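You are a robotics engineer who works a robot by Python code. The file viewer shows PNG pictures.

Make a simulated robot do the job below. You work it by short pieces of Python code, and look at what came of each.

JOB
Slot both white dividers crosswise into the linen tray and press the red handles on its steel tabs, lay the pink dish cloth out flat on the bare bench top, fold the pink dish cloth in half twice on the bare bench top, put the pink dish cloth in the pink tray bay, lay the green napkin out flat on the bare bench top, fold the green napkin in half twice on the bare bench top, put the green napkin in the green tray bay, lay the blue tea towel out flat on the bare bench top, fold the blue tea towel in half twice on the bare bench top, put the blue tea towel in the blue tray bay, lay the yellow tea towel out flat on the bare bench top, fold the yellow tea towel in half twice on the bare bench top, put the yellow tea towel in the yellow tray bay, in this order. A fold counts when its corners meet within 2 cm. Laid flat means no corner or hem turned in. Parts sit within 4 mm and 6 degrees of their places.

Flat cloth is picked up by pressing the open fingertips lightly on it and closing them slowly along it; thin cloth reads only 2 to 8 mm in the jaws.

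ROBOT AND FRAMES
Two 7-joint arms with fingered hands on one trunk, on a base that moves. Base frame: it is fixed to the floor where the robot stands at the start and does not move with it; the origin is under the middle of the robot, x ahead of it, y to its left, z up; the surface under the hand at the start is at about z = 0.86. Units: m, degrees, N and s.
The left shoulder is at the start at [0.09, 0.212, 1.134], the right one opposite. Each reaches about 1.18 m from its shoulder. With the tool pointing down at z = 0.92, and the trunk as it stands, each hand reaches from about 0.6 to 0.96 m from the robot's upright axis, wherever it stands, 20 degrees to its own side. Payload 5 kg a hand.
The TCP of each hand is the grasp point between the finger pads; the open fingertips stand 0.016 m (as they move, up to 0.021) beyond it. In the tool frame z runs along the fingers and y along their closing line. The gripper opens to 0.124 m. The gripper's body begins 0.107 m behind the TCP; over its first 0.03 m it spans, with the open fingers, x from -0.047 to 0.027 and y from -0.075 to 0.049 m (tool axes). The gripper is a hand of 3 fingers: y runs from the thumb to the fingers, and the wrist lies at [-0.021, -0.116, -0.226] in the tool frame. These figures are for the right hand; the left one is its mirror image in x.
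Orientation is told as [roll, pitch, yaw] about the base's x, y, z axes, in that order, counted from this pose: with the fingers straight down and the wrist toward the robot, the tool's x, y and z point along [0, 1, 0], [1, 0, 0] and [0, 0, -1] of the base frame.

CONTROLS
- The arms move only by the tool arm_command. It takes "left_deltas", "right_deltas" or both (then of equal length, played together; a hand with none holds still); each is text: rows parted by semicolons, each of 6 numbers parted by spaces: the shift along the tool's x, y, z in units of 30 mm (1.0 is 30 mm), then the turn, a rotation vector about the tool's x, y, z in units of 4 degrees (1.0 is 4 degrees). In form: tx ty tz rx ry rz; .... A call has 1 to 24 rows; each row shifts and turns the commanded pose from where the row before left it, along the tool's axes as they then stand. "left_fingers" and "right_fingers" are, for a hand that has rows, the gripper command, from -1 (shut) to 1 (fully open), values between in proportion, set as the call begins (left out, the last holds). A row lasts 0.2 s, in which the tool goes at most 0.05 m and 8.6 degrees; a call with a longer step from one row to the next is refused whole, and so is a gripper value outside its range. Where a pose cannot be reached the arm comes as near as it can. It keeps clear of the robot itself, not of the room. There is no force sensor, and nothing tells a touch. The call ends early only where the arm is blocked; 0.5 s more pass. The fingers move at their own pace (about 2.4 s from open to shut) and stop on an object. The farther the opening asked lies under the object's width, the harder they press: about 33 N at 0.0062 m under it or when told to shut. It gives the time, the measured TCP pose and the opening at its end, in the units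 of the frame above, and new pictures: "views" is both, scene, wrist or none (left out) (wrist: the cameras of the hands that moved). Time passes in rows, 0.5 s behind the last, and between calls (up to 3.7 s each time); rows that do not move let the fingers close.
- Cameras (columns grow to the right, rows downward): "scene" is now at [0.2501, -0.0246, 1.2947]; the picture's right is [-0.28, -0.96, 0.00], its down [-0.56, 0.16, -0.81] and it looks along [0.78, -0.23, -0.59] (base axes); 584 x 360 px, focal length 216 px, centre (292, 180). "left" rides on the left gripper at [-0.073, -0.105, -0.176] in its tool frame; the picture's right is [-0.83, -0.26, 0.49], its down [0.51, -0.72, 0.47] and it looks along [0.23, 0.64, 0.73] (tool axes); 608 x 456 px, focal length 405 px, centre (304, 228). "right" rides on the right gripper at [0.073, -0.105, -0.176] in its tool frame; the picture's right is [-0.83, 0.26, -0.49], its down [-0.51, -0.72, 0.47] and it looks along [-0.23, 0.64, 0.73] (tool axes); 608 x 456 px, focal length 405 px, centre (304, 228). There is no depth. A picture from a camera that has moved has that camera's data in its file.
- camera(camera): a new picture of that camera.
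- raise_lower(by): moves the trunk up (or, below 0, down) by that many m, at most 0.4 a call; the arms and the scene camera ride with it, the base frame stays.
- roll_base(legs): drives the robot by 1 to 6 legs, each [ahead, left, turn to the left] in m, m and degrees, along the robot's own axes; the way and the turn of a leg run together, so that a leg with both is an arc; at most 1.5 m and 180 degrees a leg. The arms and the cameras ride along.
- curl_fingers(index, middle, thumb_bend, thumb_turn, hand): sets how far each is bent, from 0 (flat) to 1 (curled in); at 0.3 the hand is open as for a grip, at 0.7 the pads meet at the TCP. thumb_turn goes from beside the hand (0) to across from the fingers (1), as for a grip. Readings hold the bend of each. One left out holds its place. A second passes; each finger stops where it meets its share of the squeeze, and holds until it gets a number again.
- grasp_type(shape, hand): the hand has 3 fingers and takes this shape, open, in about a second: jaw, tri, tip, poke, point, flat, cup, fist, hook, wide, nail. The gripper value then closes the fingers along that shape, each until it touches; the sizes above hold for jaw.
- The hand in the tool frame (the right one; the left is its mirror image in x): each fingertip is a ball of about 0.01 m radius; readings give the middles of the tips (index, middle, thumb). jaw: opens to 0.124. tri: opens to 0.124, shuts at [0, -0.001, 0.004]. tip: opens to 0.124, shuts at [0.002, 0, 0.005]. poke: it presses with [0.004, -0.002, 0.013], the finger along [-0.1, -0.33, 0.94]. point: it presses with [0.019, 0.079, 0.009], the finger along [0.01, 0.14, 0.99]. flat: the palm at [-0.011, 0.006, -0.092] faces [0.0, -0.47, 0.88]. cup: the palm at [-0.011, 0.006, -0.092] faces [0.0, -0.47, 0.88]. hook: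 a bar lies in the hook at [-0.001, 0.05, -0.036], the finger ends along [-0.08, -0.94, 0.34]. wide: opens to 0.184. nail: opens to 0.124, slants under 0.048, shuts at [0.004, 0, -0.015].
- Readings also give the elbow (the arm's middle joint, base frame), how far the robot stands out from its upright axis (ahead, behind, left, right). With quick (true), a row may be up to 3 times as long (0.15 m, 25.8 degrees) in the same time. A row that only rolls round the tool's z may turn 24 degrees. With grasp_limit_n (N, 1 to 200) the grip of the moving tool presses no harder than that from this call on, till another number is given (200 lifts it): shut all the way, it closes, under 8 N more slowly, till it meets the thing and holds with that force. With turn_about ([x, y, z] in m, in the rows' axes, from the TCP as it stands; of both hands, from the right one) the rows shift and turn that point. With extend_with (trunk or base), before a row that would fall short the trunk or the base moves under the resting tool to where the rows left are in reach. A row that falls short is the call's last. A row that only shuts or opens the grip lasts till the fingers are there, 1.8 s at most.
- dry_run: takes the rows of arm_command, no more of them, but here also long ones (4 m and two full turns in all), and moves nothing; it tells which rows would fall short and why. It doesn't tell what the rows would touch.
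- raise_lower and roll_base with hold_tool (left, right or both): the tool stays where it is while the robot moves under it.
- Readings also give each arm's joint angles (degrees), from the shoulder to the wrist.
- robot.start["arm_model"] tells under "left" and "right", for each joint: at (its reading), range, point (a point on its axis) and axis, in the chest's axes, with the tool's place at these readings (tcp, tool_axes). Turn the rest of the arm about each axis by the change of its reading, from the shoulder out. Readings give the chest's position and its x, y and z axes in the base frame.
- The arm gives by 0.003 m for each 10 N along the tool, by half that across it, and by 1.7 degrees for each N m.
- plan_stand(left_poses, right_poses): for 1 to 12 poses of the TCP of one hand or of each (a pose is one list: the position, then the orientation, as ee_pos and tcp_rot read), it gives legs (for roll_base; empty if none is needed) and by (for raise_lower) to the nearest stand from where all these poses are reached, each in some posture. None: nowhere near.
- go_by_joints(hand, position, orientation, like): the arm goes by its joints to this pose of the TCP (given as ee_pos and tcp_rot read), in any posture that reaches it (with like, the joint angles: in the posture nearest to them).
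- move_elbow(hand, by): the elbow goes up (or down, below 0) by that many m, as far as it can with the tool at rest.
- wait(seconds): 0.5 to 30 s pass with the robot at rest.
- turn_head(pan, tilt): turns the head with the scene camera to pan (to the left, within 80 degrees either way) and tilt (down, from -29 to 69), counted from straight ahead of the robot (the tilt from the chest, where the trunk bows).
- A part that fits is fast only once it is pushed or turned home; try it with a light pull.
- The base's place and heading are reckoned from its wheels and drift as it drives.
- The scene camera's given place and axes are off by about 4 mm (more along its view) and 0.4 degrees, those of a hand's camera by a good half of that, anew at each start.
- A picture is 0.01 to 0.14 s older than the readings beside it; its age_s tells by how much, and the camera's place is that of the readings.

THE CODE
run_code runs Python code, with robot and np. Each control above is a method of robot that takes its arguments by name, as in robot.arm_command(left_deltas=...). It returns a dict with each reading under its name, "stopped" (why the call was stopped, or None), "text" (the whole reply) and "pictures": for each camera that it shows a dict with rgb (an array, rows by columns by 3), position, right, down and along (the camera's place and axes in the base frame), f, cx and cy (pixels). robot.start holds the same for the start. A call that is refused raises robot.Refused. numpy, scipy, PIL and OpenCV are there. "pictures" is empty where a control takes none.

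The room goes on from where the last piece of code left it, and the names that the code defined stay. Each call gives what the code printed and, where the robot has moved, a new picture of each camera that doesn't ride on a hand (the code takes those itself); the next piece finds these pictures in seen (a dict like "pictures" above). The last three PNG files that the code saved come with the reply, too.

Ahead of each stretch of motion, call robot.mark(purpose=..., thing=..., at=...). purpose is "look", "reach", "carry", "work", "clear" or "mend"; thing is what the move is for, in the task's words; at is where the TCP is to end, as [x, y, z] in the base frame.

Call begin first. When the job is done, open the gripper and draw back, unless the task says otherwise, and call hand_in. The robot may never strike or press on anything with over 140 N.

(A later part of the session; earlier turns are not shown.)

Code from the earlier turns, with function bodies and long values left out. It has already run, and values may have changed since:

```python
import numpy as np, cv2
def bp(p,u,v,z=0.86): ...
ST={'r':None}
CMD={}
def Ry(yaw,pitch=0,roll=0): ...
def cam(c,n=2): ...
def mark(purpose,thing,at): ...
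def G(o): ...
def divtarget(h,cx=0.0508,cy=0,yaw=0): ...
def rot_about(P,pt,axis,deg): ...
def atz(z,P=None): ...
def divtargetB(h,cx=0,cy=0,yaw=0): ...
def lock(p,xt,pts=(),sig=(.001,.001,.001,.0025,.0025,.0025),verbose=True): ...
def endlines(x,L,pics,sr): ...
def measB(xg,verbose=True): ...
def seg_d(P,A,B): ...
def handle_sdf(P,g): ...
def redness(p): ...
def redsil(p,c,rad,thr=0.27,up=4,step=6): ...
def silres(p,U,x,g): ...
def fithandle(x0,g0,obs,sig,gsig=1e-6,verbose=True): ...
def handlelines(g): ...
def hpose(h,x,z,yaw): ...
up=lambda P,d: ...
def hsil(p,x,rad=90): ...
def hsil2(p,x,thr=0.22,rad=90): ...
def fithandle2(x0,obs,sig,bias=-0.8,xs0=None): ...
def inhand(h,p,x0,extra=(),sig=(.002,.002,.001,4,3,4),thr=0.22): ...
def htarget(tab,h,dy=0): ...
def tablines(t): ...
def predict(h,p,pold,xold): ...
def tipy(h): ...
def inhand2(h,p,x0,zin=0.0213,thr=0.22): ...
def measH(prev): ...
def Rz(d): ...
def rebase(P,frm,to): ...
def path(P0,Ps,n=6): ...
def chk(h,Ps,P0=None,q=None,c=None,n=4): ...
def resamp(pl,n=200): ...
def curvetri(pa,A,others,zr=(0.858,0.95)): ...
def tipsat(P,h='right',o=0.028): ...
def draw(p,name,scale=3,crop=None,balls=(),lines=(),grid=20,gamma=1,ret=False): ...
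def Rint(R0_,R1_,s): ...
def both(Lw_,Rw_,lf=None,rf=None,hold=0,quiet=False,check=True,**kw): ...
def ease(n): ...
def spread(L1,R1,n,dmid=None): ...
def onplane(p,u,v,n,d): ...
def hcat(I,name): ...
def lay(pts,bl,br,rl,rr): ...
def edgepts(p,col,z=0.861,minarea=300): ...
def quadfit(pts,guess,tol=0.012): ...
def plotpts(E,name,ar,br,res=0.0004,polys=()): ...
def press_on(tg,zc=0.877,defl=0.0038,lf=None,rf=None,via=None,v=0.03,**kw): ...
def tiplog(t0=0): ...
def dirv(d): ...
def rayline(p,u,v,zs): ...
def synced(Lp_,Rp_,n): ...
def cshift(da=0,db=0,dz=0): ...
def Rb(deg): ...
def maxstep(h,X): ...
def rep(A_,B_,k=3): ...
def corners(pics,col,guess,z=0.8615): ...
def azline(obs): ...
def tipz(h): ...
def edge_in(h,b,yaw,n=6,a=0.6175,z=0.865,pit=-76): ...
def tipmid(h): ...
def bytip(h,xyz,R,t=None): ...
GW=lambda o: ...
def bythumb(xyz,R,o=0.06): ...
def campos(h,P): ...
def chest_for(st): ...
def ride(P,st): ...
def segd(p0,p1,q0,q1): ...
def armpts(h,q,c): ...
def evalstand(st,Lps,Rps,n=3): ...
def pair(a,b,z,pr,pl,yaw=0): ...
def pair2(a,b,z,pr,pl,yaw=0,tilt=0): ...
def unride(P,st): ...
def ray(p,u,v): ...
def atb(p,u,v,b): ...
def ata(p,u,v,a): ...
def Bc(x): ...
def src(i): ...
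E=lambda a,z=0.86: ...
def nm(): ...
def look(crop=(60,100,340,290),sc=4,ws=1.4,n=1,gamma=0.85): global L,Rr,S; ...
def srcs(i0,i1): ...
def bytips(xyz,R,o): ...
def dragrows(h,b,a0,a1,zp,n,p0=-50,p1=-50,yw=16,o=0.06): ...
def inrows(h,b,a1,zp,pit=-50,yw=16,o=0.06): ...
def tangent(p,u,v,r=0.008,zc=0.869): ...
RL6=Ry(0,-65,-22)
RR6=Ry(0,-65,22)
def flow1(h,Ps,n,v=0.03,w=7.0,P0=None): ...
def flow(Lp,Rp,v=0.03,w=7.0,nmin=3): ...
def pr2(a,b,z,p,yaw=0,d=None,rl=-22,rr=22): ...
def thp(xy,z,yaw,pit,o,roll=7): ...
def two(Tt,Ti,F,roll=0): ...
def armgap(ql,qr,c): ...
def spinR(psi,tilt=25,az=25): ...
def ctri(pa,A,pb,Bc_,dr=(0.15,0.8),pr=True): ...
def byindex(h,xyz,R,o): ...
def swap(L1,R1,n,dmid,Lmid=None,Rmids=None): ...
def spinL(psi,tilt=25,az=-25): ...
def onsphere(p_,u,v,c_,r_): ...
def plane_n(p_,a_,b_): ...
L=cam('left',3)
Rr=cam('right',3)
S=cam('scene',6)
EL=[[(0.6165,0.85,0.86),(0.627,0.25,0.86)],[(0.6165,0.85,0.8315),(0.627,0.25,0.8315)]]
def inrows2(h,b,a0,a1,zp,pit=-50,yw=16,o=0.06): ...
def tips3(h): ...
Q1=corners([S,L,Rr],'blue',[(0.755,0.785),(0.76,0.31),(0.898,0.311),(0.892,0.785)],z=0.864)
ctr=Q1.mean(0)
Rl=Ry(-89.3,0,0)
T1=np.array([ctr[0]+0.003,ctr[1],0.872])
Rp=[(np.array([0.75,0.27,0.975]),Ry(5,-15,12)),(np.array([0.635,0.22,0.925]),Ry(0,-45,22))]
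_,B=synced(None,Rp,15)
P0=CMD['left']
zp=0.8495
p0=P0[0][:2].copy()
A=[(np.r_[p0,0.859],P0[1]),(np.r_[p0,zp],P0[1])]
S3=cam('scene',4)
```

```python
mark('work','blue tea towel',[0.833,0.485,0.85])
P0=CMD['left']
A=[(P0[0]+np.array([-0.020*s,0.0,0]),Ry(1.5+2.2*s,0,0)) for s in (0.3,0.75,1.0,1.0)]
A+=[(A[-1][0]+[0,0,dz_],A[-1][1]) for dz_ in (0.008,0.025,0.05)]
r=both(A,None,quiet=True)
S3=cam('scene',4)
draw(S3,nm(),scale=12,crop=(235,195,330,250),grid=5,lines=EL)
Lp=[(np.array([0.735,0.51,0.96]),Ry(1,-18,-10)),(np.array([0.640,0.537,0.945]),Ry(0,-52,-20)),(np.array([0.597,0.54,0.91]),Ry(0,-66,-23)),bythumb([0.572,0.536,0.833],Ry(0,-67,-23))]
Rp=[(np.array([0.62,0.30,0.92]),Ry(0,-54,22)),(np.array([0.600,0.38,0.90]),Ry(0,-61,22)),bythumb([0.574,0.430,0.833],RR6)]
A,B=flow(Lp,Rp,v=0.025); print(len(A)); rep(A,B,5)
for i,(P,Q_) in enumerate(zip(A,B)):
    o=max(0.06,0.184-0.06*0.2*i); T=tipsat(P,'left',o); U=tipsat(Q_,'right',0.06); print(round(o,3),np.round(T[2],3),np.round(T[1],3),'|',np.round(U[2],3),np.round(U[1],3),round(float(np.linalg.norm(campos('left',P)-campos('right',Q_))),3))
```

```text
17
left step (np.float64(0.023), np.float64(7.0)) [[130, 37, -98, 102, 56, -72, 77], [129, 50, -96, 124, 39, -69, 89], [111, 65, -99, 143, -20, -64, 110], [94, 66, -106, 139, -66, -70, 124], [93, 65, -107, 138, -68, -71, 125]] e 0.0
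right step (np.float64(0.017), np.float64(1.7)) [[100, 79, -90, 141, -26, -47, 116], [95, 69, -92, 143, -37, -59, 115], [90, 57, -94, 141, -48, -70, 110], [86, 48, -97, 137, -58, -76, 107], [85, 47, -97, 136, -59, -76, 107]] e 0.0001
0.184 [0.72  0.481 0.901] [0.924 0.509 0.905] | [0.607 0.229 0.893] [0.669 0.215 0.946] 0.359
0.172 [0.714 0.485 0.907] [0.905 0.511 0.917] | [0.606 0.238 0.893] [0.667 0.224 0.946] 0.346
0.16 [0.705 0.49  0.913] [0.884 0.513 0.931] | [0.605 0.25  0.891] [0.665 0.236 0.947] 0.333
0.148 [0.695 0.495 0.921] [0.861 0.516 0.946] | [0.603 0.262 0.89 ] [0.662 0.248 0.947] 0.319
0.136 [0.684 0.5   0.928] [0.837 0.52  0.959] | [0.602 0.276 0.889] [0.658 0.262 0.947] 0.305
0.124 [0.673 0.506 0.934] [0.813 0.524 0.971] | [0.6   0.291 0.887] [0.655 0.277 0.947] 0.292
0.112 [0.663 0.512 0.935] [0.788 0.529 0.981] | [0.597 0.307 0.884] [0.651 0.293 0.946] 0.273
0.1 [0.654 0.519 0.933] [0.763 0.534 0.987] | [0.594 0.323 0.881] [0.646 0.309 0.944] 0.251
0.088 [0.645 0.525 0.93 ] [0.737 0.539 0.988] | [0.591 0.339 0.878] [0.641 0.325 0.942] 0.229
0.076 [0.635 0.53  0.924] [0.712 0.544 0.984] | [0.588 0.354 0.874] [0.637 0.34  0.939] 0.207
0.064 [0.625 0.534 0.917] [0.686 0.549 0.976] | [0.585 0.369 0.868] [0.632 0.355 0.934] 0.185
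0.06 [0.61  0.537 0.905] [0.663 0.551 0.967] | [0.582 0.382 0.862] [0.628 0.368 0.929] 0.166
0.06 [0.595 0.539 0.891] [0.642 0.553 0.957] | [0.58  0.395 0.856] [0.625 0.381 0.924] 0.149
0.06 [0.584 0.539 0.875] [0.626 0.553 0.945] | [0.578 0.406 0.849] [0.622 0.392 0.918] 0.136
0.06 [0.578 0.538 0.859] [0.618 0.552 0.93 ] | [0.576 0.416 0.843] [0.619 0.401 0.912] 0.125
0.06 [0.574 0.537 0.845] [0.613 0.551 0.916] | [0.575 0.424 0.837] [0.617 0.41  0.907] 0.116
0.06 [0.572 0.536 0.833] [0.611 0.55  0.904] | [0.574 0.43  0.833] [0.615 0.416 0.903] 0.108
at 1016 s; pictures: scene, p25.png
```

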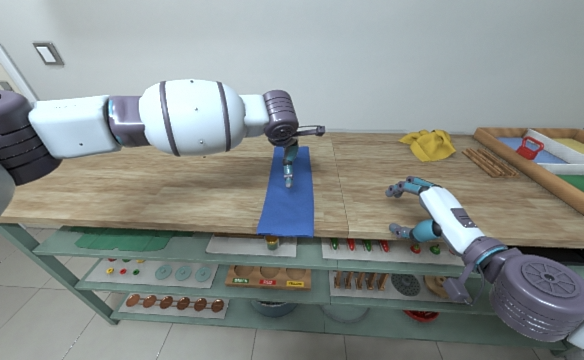

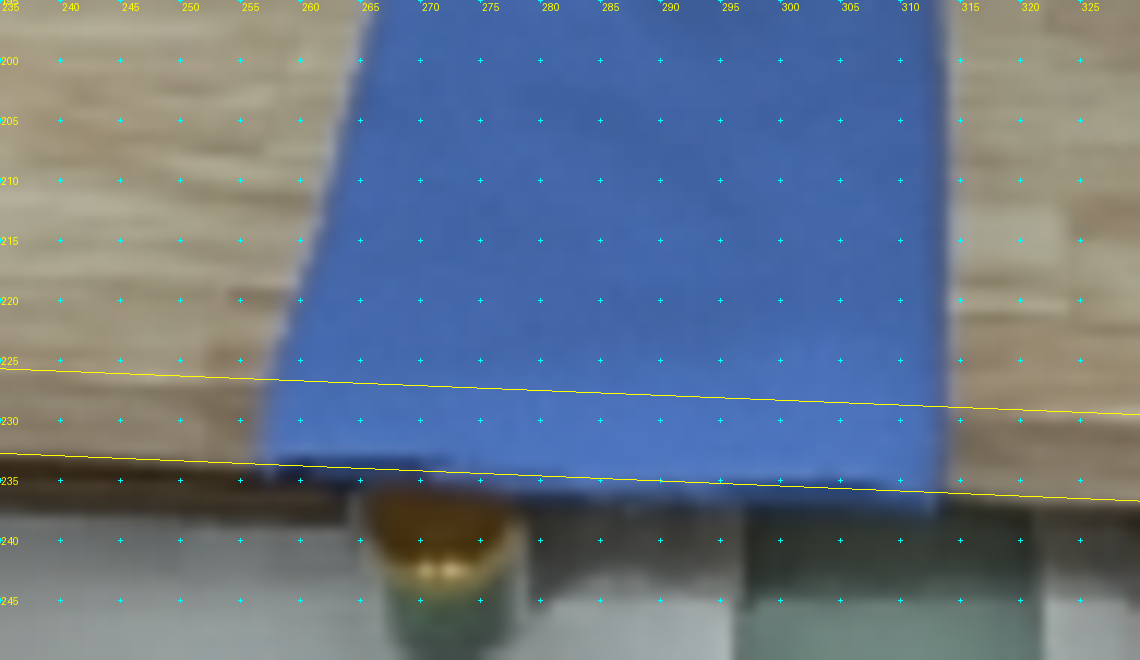

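```python
print('near L',np.round(bp(S3,256.8,233.5,0.858),4),'near R',np.round(bp(S3,313.2,237,0.861),4))
A2=A+[bythumb([0.587,0.536,0.827],RL6),bythumb([0.601,0.536,0.827],RL6)]
B2=B+[bythumb([0.589,0.431,0.828],RR6),bythumb([0.603,0.431,0.828],RR6)]
mark('reach','blue tea towel',A2[-1][0])
r=both(A2,B2,lf=GW(0.06))
for h in ('left','right'): print(h,np.round(tipz(h),4).tolist())
look(crop=(220,170,350,270),sc=7,n=2)
```

```text
near L [0.6005 0.5522 0.858 ] near R [0.597  0.4081 0.861 ]
t 1020.3 stopped: None base [-0.0146  0.4203 -0.1   ] chest z 1.1448
  left [0.6135 0.5375 0.8642] [-22.1 -65.   -0.3] open 0.0595 elb [0.29 1.04 1.  ] q [  93   64 -104  135  -64  -68  125] err [-2.3  0.4 -1.1]
  right [0.6194 0.4272 0.8698] [ 22.2 -65.1  -0.2] open 0.0597 elb [ 0.36 -0.11  0.92] q [ 87  46 -96 133 -57 -74 110] err [ 1.6 -2.7  3.5]
left [[0.6317, 0.5274, 0.9002], [0.6396, 0.5494, 0.8958], [0.5998, 0.5363, 0.8262]]
right [[0.6379, 0.4359, 0.9042], [0.6457, 0.415, 0.9019], [0.6056, 0.4287, 0.8307]]
at 1020 s; pictures: scene, p26.png, p27.png
```

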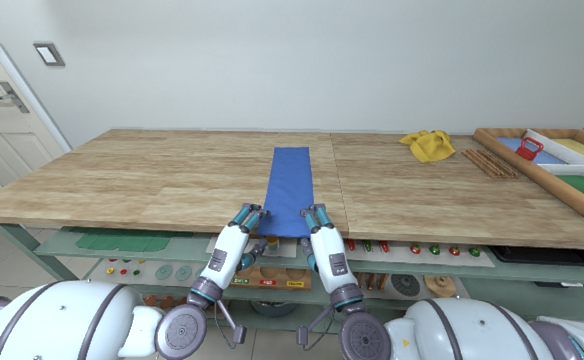

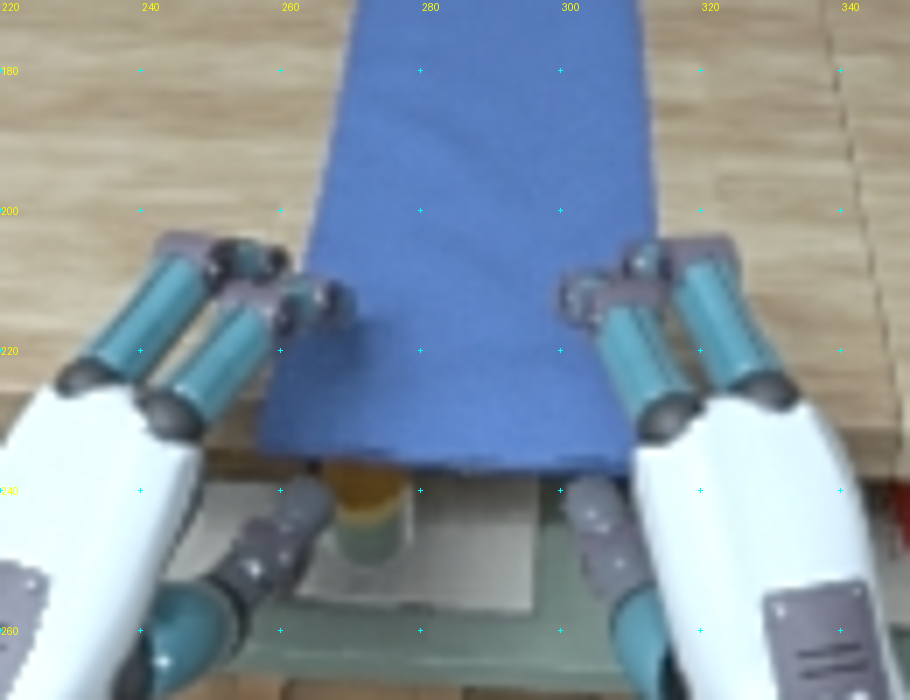

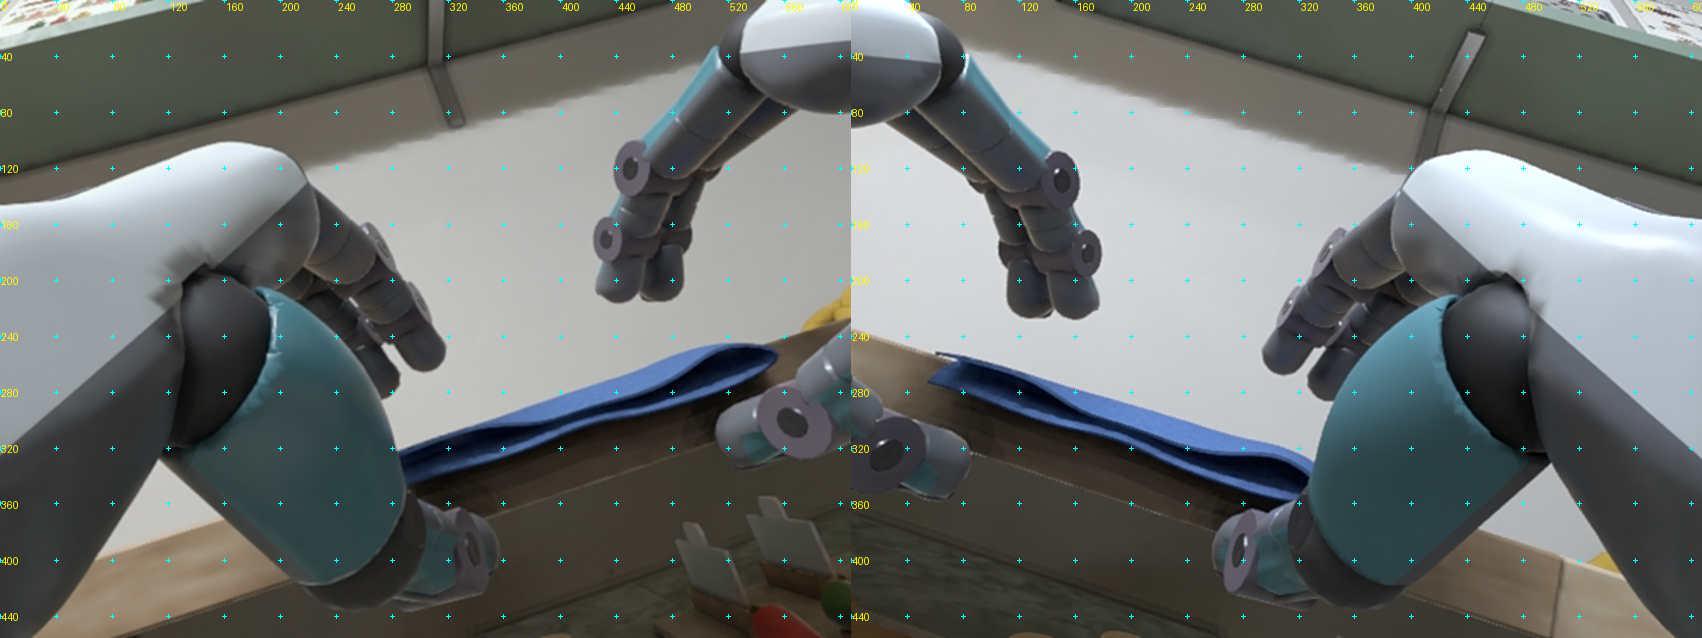

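```python
L0,R0=CMD['left'],CMD['right']
A=[(L0[0]+[da,db,dz],L0[1]) for da,db,dz in [(0.005,-0.003,0),(0.005,-0.004,0.001),(0.004,-0.004,0.002),(0.002,-0.004,0.003),(0.0,-0.004,0.004),(-0.001,-0.004,0.004),(-0.001,-0.004,0.005),(-0.002,-0.004,0.006),(-0.002,-0.004,0.007)]]
B=[(R0[0]+[da,0,dz],R0[1]) for da,dz in [(0.001,0),(0.001,0),(0.0,0),(-0.001,0),(-0.002,0.0),(-0.003,0.0),(-0.003,0.001),(-0.004,0.002),(-0.004,0.003)]]
r=both(A,B,lf=-1,rf=-1,grasp_limit_n=12)
for h in ('left','right'): print(h,np.round(tipz(h),4).tolist(),ST['r'][h+'_bend'])
look(crop=(220,140,350,260),sc=7,n=2)
Q2=corners([S],'blue',[(0.60,0.552),(0.597,0.408),(1.07,0.42),(1.07,0.567)],z=0.864)
```

```text
t 1022.5 stopped: None base [-0.0145  0.4204 -0.1   ] chest z 1.1436
  left [0.6133 0.5327 0.8723] [-22.  -65.   -0.3] open 0.0 elb [0.29 1.04 1.  ] q [  95   63 -105  136  -63  -69  124] err [-0.5 -0.4 -0. ]
  right [0.6148 0.4279 0.8711] [ 22.2 -65.1  -0.1] open 0.0001 elb [ 0.36 -0.11  0.92] q [ 87  47 -96 133 -57 -74 109] err [ 1.  -2.   1.8]
left [[0.619, 0.5236, 0.88], [0.6263, 0.5445, 0.8749], [0.6109, 0.5313, 0.8594]] [0.7, 0.7, 0.69, 1.0]
right [[0.6196, 0.4383, 0.8742], [0.6281, 0.4172, 0.8734], [0.6127, 0.4301, 0.8554]] [0.69, 0.7, 0.69, 1.0]
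[[0.5958, 0.5465], [0.6083, 0.3991], [1.0768, 0.4265], [1.0629, 0.5696]] [np.int64(11), np.int64(67), np.int64(30), np.int64(67)] sides [0.148 0.469 0.144 0.468]
at 1025 s; pictures: scene, p28.png, p29.png
```

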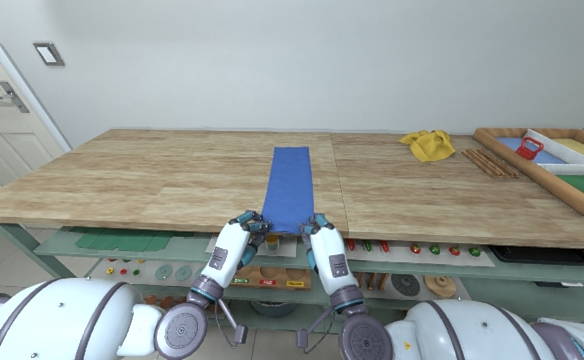

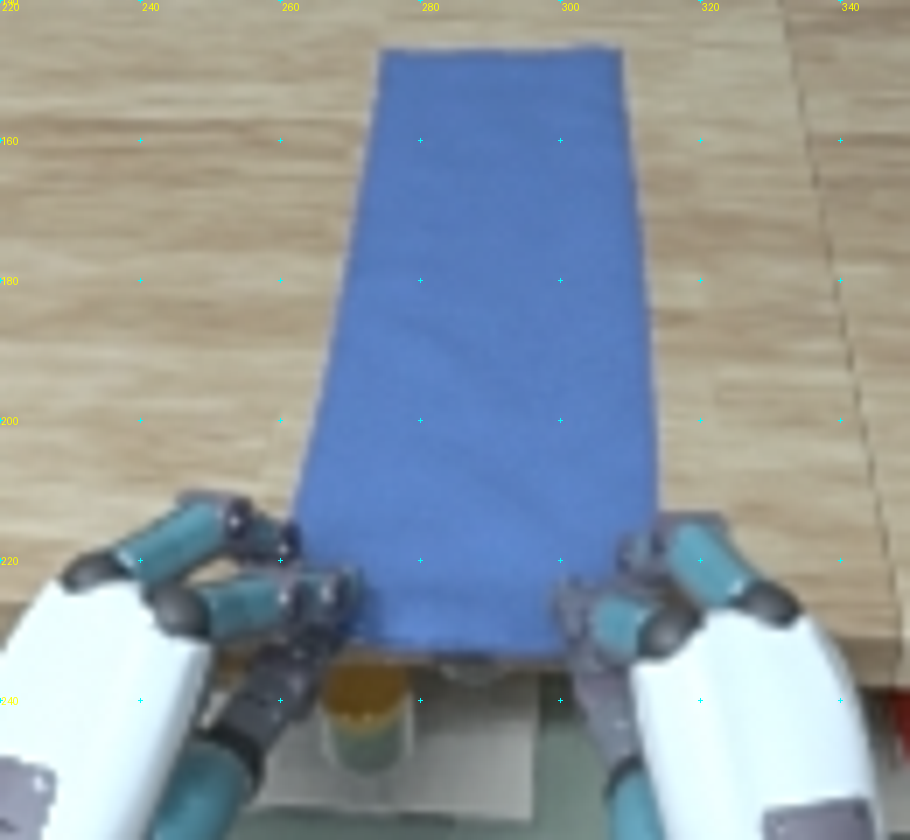

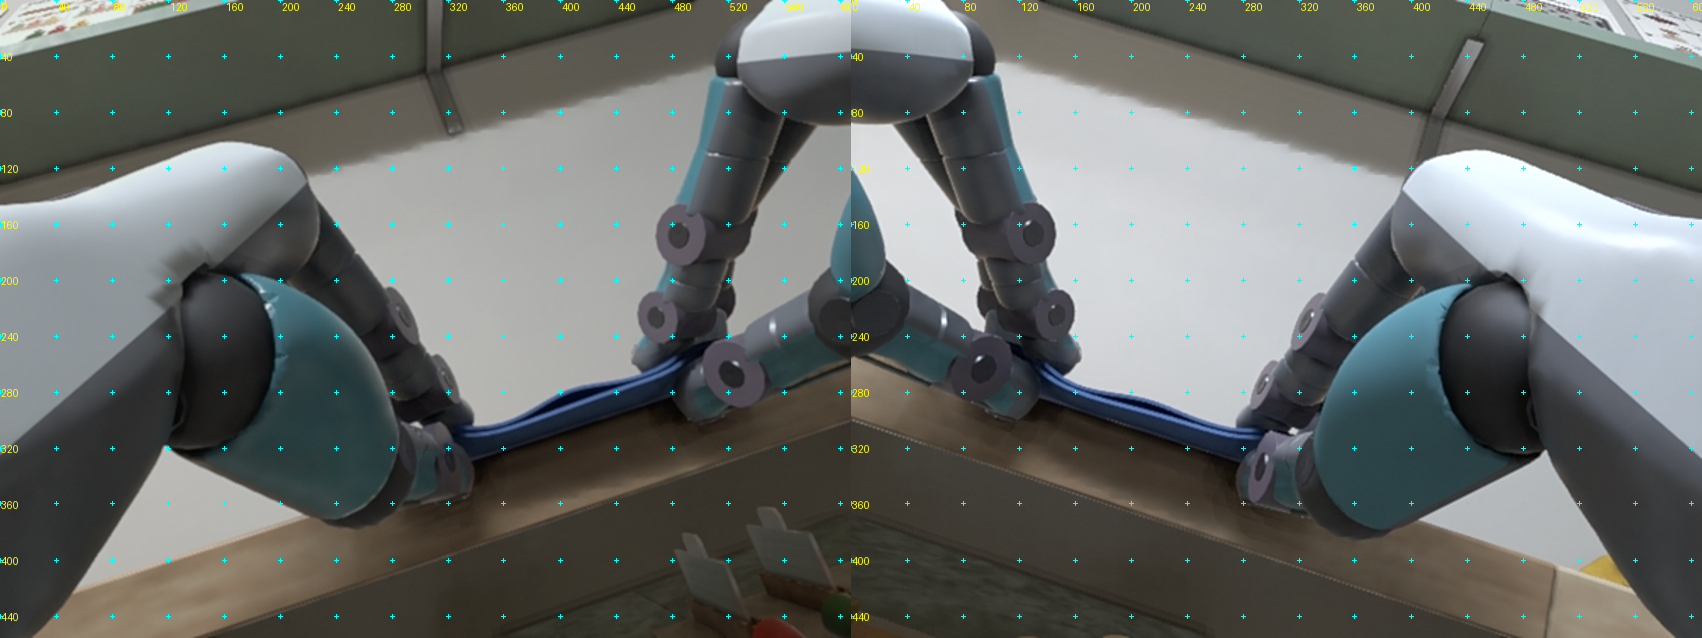

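```python
DB=CMD['left'][0][1]-CMD['right'][0][1]; bm=(CMD['left'][0][1]+CMD['right'][0][1])/2; print(DB,bm)
Ws=[pr2(0.620,bm,0.905,-63),pr2(0.636,bm+0.001,0.975,-58),pr2(0.668,bm+0.002,1.052,-49),pr2(0.745,bm+0.004,1.075,-30),pr2(0.82,bm+0.007,1.05,-11),pr2(0.88,bm+0.010,1.0,4)]
A,B=flow([w[0] for w in Ws],[w[1] for w in Ws],v=0.024); print(len(A)); rep(A,B,3)
mark('work','blue tea towel',[0.985,bm-0.04,0.902])
r=both(A,B)
look(crop=(220,100,370,240),sc=6,n=2)
```

```text
0.10324763956049554 0.48150000000000004
22
left step (np.float64(0.025), np.float64(5.7)) [[96, 64, -104, 137, -60, -68, 123], [101, 66, -102, 141, -49, -66, 119], [107, 67, -95, 144, -31, -61, 113], [112, 67, -83, 143, -3, -58, 102], [124, 62, -83, 130, 32, -55, 89], [130, 55, -86, 113, 57, -54, 75], [130, 48, -88, 99, 72, -56, 64], [129, 44, -88, 89, 81, -59, 57], [129, 44, -88, 89, 81, -59, 57]] e 0.0069
right step (np.float64(0.026), np.float64(5.8)) [[87, 46, -95, 134, -55, -74, 108], [92, 47, -92, 138, -44, -74, 104], [99, 47, -87, 141, -27, -75, 99], [108, 46, -80, 140, -4, -75, 96], [117, 44, -75, 127, 26, -70, 90], [121, 39, -75, 111, 48, -67, 81], [121, 34, -76, 97, 61, -67, 72], [121, 30, -76, 87, 68, -68, 66], [121, 30, -76, 87, 68, -68, 66]] e 0.0
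DRY: left hand would fall short: row 8 (row 8: joint 4 at its end (1 is at the shoulder); short by 0.025 m and 3.0 degrees; another posture of the arm reaches the last pose; with extend_with the robot looks for a place from which the rows are in reach)
left fingertips at the last pose, as now bent (base frame): [[0.992, 0.286, 0.997], [0.998, 0.308, 0.988], [0.977, 0.299, 0.996]]
right fingertips at the last pose, as now bent (base frame): [[0.969, 0.204, 1.0], [0.965, 0.181, 0.99], [0.951, 0.201, 0.998]]
at 1028 s; pictures: scene, p30.png, p31.png
```

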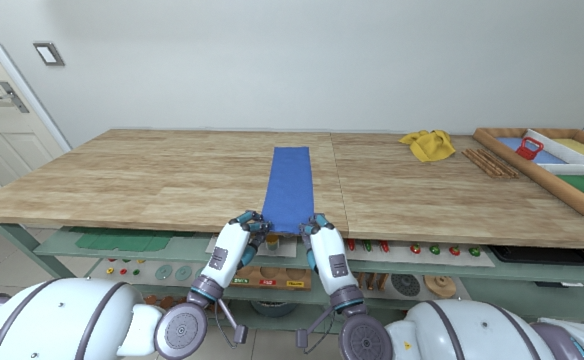

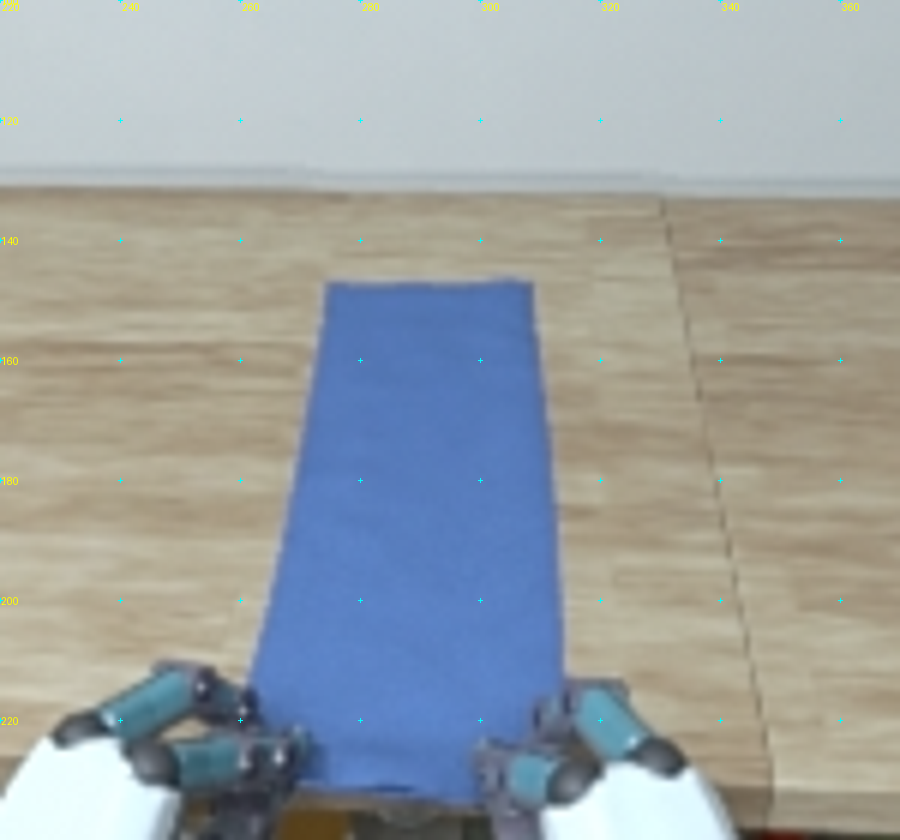

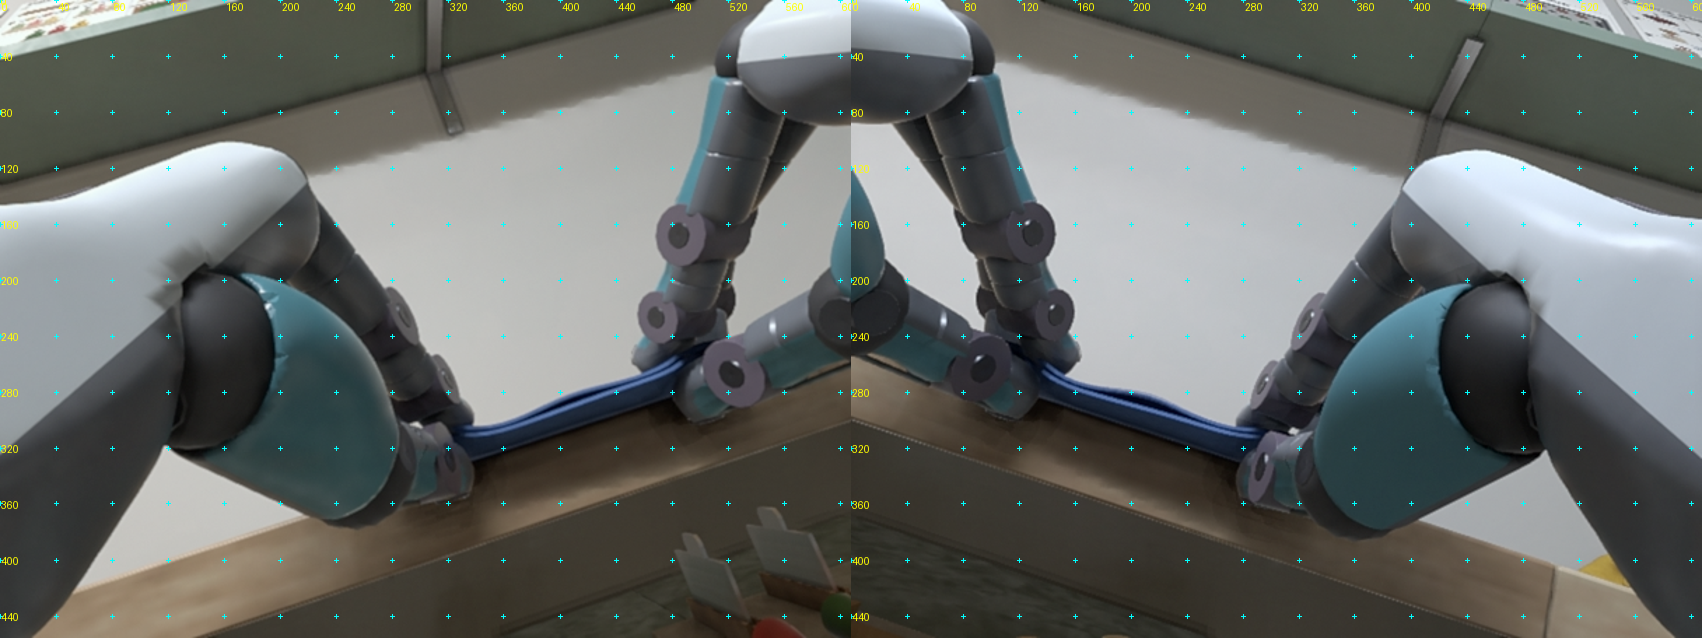

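```python
Ws=[pr2(0.622,bm,0.905,-64),pr2(0.655,bm+0.001,0.95,-58),pr2(0.683,bm+0.002,1.02,-42),pr2(0.695,bm+0.003,1.092,-27),pr2(0.75,bm+0.005,1.097,-17),pr2(0.812,bm+0.008,1.055,-6),pr2(0.88,bm+0.010,0.995,5)]
A,B=flow([w[0] for w in Ws],[w[1] for w in Ws],v=0.024); print(len(A)); rep(A,B,3)
print([np.round(P[0][[0,2]],3).tolist() for P in A])
r=both(A,B)
look(crop=(220,100,370,240),sc=6,n=2)
```

```text
24
left step (np.float64(0.026), np.float64(4.9)) [[96, 64, -104, 137, -60, -69, 123], [101, 65, -102, 139, -50, -65, 120], [111, 66, -98, 140, -26, -59, 114], [127, 66, -94, 139, 12, -56, 102], [139, 62, -93, 130, 47, -56, 88], [141, 55, -95, 115, 64, -54, 76], [138, 50, -96, 103, 75, -53, 68], [136, 46, -97, 94, 82, -54, 61], [134, 43, -97, 89, 86, -54, 57]] e 0.0
right step (np.float64(0.026), np.float64(4.9)) [[87, 46, -95, 134, -55, -74, 108], [92, 47, -92, 137, -45, -73, 105], [100, 47, -86, 137, -23, -72, 101], [112, 46, -79, 137, 10, -74, 96], [122, 43, -73, 128, 39, -75, 89], [123, 39, -73, 113, 53, -71, 81], [122, 35, -74, 101, 61, -69, 74], [120, 32, -75, 92, 66, -69, 68], [120, 30, -75, 86, 69, -69, 65]] e 0.0
[[0.616, 0.883], [0.619, 0.896], [0.624, 0.909], [0.633, 0.923], [0.645, 0.938], [0.657, 0.953], [0.668, 0.97], [0.677, 0.99], [0.682, 1.013], [0.684, 1.039], [0.684, 1.065], [0.69, 1.087], [0.707, 1.098], [0.732, 1.1], [0.757, 1.095], [0.778, 1.084], [0.795, 1.071], [0.81, 1.057], [0.825, 1.043], [0.838, 1.031], [0.851, 1.02], [0.862, 1.01], [0.872, 1.002], [0.88, 0.995]]
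t 1034.7 stopped: None base [-0.0145  0.4204 -0.1   ] chest z 1.1434
  left [0.8796 0.5422 0.9973] [-22.    5.1   0.1] open 0.0 elb [0.44 0.93 1.2 ] q [134  44 -96  89  86 -55  57] err [-0.4 -0.9  2.3]
  right [0.8812 0.4388 0.9972] [21.9  5.1  0.2] open 0.0001 elb [ 0.51 -0.    1.12] q [121  30 -76  86  70 -68  65] err [ 1.2 -1.1  2.2]
at 1035 s; pictures: scene, p32.png, p33.png
```

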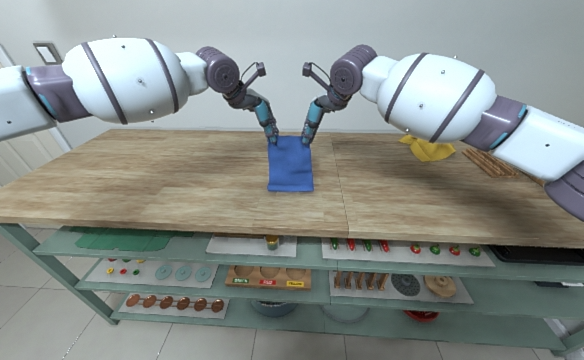

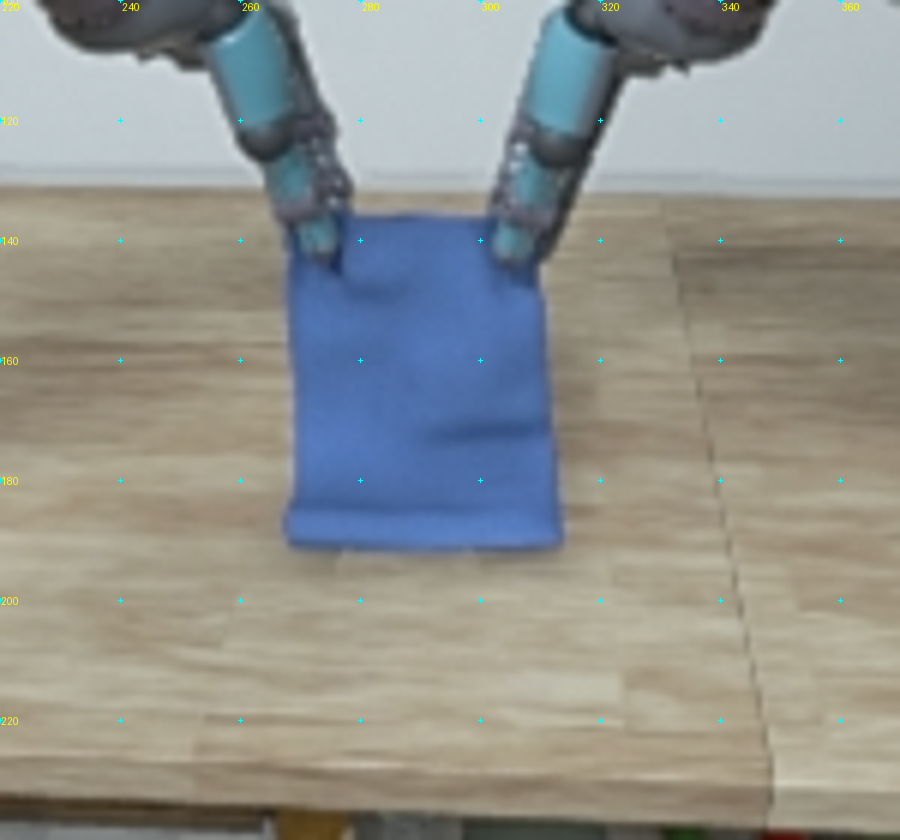

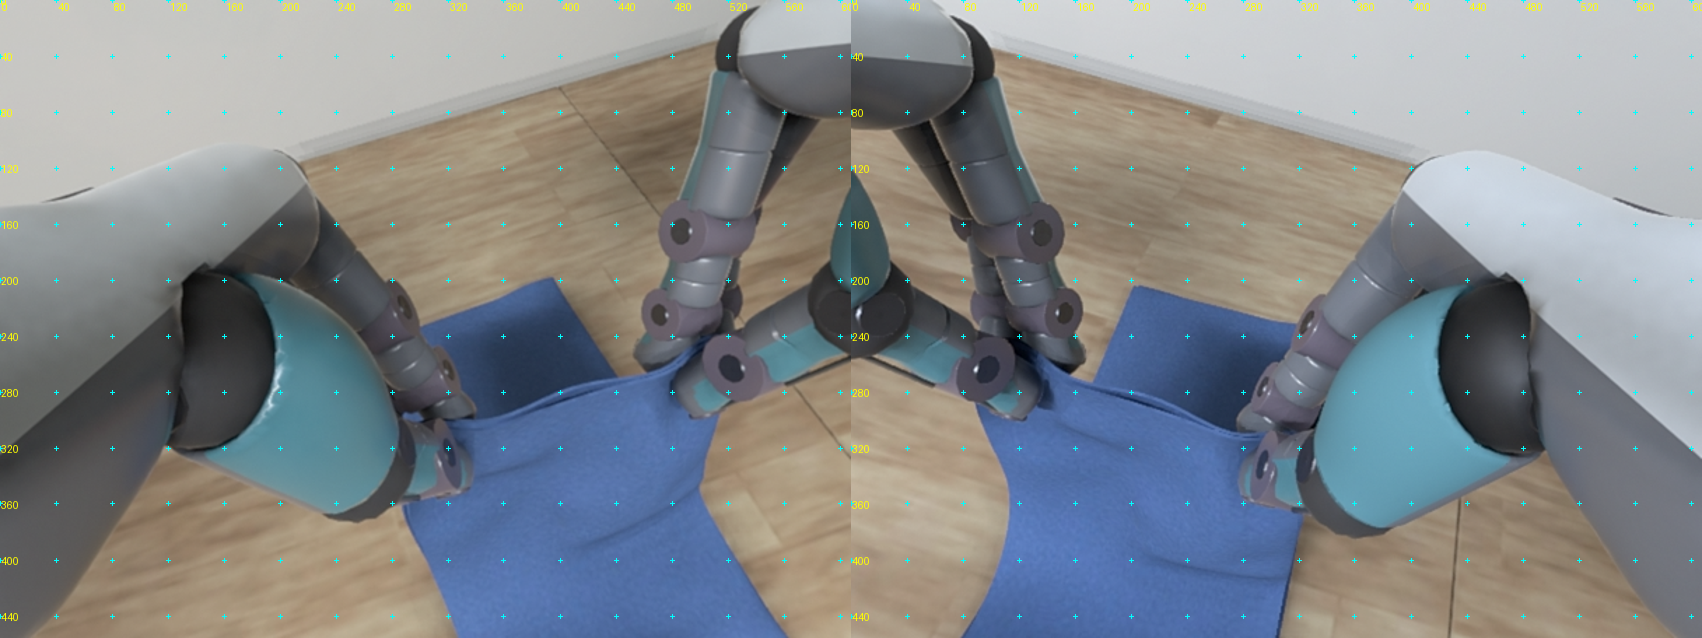

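```python
print('far right corner',np.round(bp(L,395,198.5,0.866),4),'far edge L',np.round(bp(L,302,233.5,0.865),4),'right side',np.round(bp(L,441,268,0.865),4))
print('far left corner',np.round(bp(Rr,202,203.5,0.865),4),'far edge R',np.round(bp(Rr,318,231,0.866),4),'left side',np.round(bp(Rr,173,271,0.864),4))
print('crease',[tangent(S,u,v,0.01,0.871).tolist() for u,v in [(268,191),(290,191.5),(313.5,191.3)]])
hcat([draw(L,None,scale=3,crop=(270,170,540,380),grid=20,gamma=0.8,ret=True),draw(Rr,None,scale=3,crop=(70,170,340,380),grid=20,gamma=0.8,ret=True)],nm())
```

```text
far right corner [1.0243 0.4244 0.866 ] far edge L [1.0173 0.5245 0.865 ] right side [0.9382 0.4176 0.865 ]
far left corner [1.0148 0.5703 0.865 ] far edge R [1.0241 0.451  0.866 ] left side [0.9366 0.563  0.864 ]
crease [[0.7642, 0.5509], [0.7664, 0.4809], [0.7723, 0.4067]]
at 1035 s; pictures: p34.png
```

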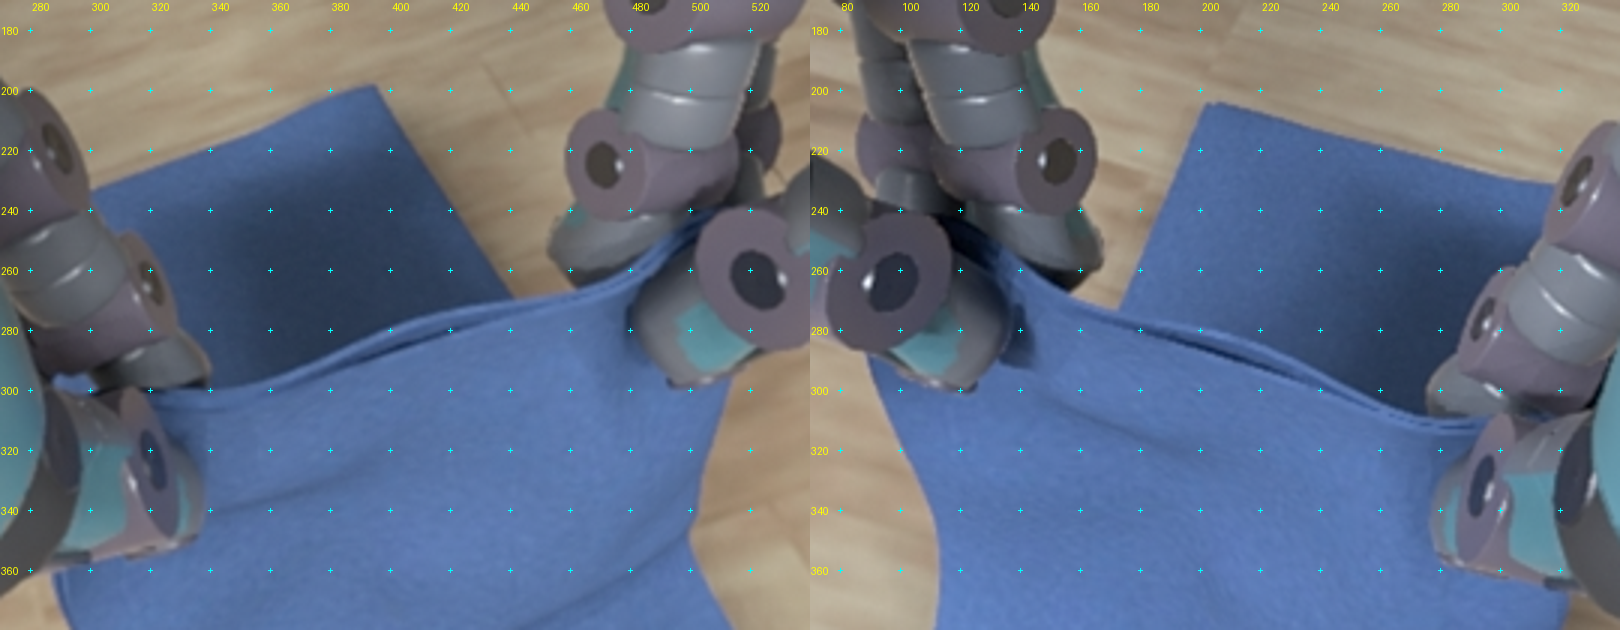

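```python
Ws=[pr2(0.935,0.4935,0.962,13,1.2),pr2(0.970,0.4955,0.925,20,2.2),pr2(0.987,0.496,0.904,23,2.6)]
A,B=flow([w[0] for w in Ws],[w[1] for w in Ws],v=0.022); print(len(A)); rep(A,B,3)
r=both(A,B)
look(crop=(230,110,350,210),sc=8,n=2)
```

```text
9
left step (np.float64(0.019), np.float64(2.7)) [[134, 42, -96, 86, 87, -55, 56], [131, 36, -96, 73, 94, -59, 48], [127, 28, -95, 55, 101, -65, 39], [126, 23, -94, 46, 103, -67, 35]] e 0.0
right step (np.float64(0.02), np.float64(2.7)) [[120, 29, -76, 84, 71, -68, 63], [120, 23, -76, 68, 77, -70, 53], [119, 13, -75, 48, 83, -73, 41], [119, 8, -74, 35, 85, -74, 34]] e 0.0
t 1037.2 stopped: None base [-0.0145  0.4204 -0.1   ] chest z 1.1462
  left [0.9833 0.547  0.9046] [-22.2  23.1   2.6] open 0.0 elb [0.53 0.79 1.14] q [125  23 -92  46 102 -68  35] err [-1.3 -0.5  0.6]
  right [0.9899 0.4424 0.9042] [22.2 23.   2.5] open 0.0001 elb [0.55 0.17 1.1 ] q [119   8 -73  36  84 -74  34] err [ 0.6 -2.   0.2]
at 1038 s; pictures: scene, p35.png, p36.png
```

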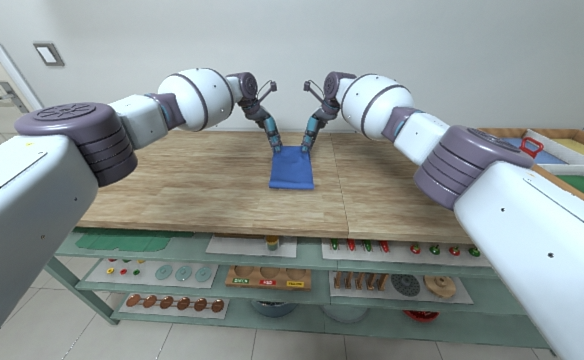

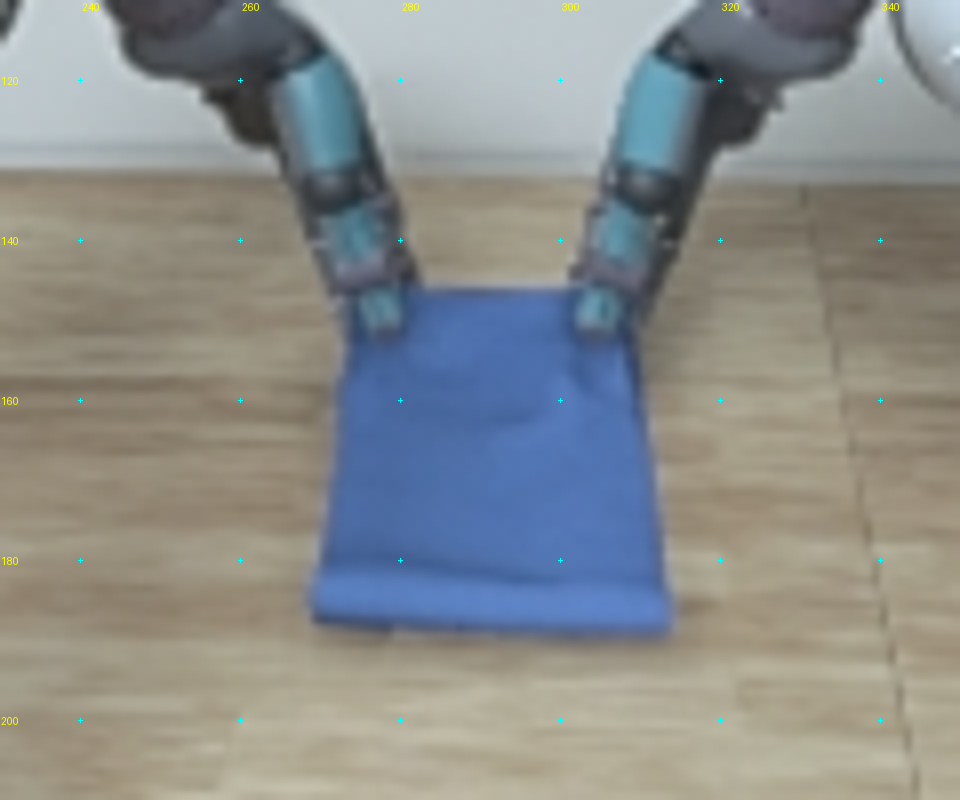

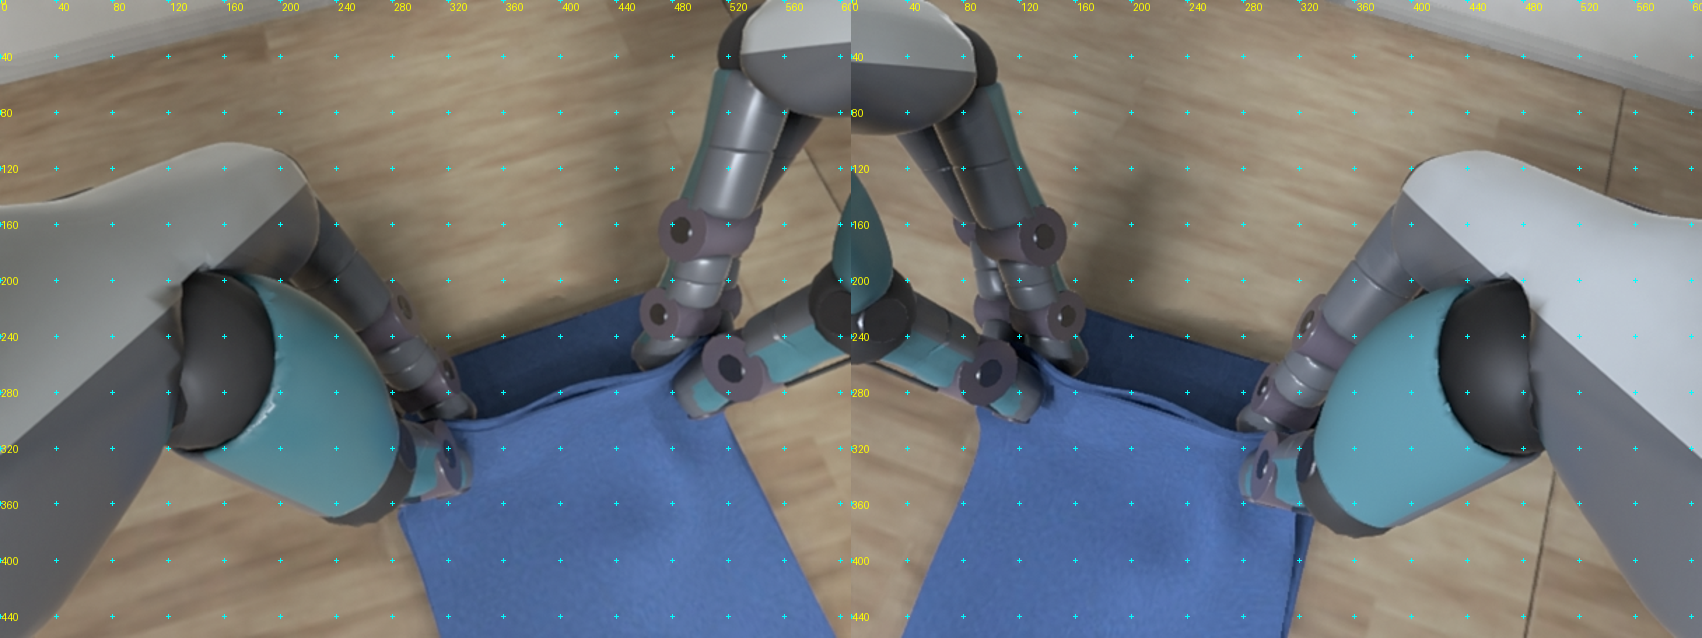

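```python
print('far edge',[np.round(bp(L,u,v,0.865),4).tolist() for u,v in [(323,256),(390,233),(458,209)]],[np.round(bp(Rr,u,v,0.865),4).tolist() for u,v in [(169,220),(235,240),(298,258)]])
hemR=[(140,262),(160,274),(190,282),(220,291),(250,303),(275,310)]
ctri(L,[(345,301),(375,294),(400,283),(440,271),(465,265)],Rr,hemR)
print('crease',[tangent(S,u,v,0.01,0.871).tolist() for u,v in [(269.5,188),(290,188.8),(313,189.2)]])
hcat([draw(L,None,scale=3,crop=(270,220,608,456),grid=20,gamma=0.8,ret=True),draw(Rr,None,scale=3,crop=(20,220,358,456),grid=20,gamma=0.8,ret=True)],nm())
```

```text
far edge [[1.0193, 0.5261, 0.865], [1.0228, 0.4807, 0.865], [1.0267, 0.4334, 0.865]] [[1.0189, 0.5463, 0.865], [1.0211, 0.5004, 0.865], [1.0239, 0.4577, 0.865]]
(345, 301) [0.983 0.526 0.923] 1.5
(375, 294) [0.98  0.516 0.945] 0.2
(400, 283) [0.98  0.509 0.964] 2.8
(440, 271) [0.984 0.482 0.933] 5.0
(465, 265) [0.982 0.478 0.951] 3.6
crease [[0.7821, 0.5493], [0.7823, 0.4825], [0.7852, 0.4084]]
at 1038 s; pictures: none, as the robot has not moved
```

```python
hemS=[(278,146.2),(283,146.1),(292,146.1),(301,146.3),(306,146.5)]
ctri(L,[(345,301),(375,294),(400,283),(440,271),(465,265)],S,hemS)
n_=nm(); print(n_)
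hcat([draw(L,None,scale=2.6,crop=(270,220,608,456),grid=20,gamma=0.8,ret=True),draw(Rr,None,scale=2.6,crop=(20,220,358,456),grid=20,gamma=0.8,ret=True)],n_)
```

```text
(345, 301) [0.984 0.525 0.914] 0.0
(375, 294) [0.983 0.51  0.915] 0.1
(400, 283) [0.985 0.497 0.914] 0.0
(440, 271) [0.986 0.476 0.914] 0.0
(465, 265) [0.986 0.463 0.914] 0.0
p38.png
at 1038 s; pictures: p38.png
```

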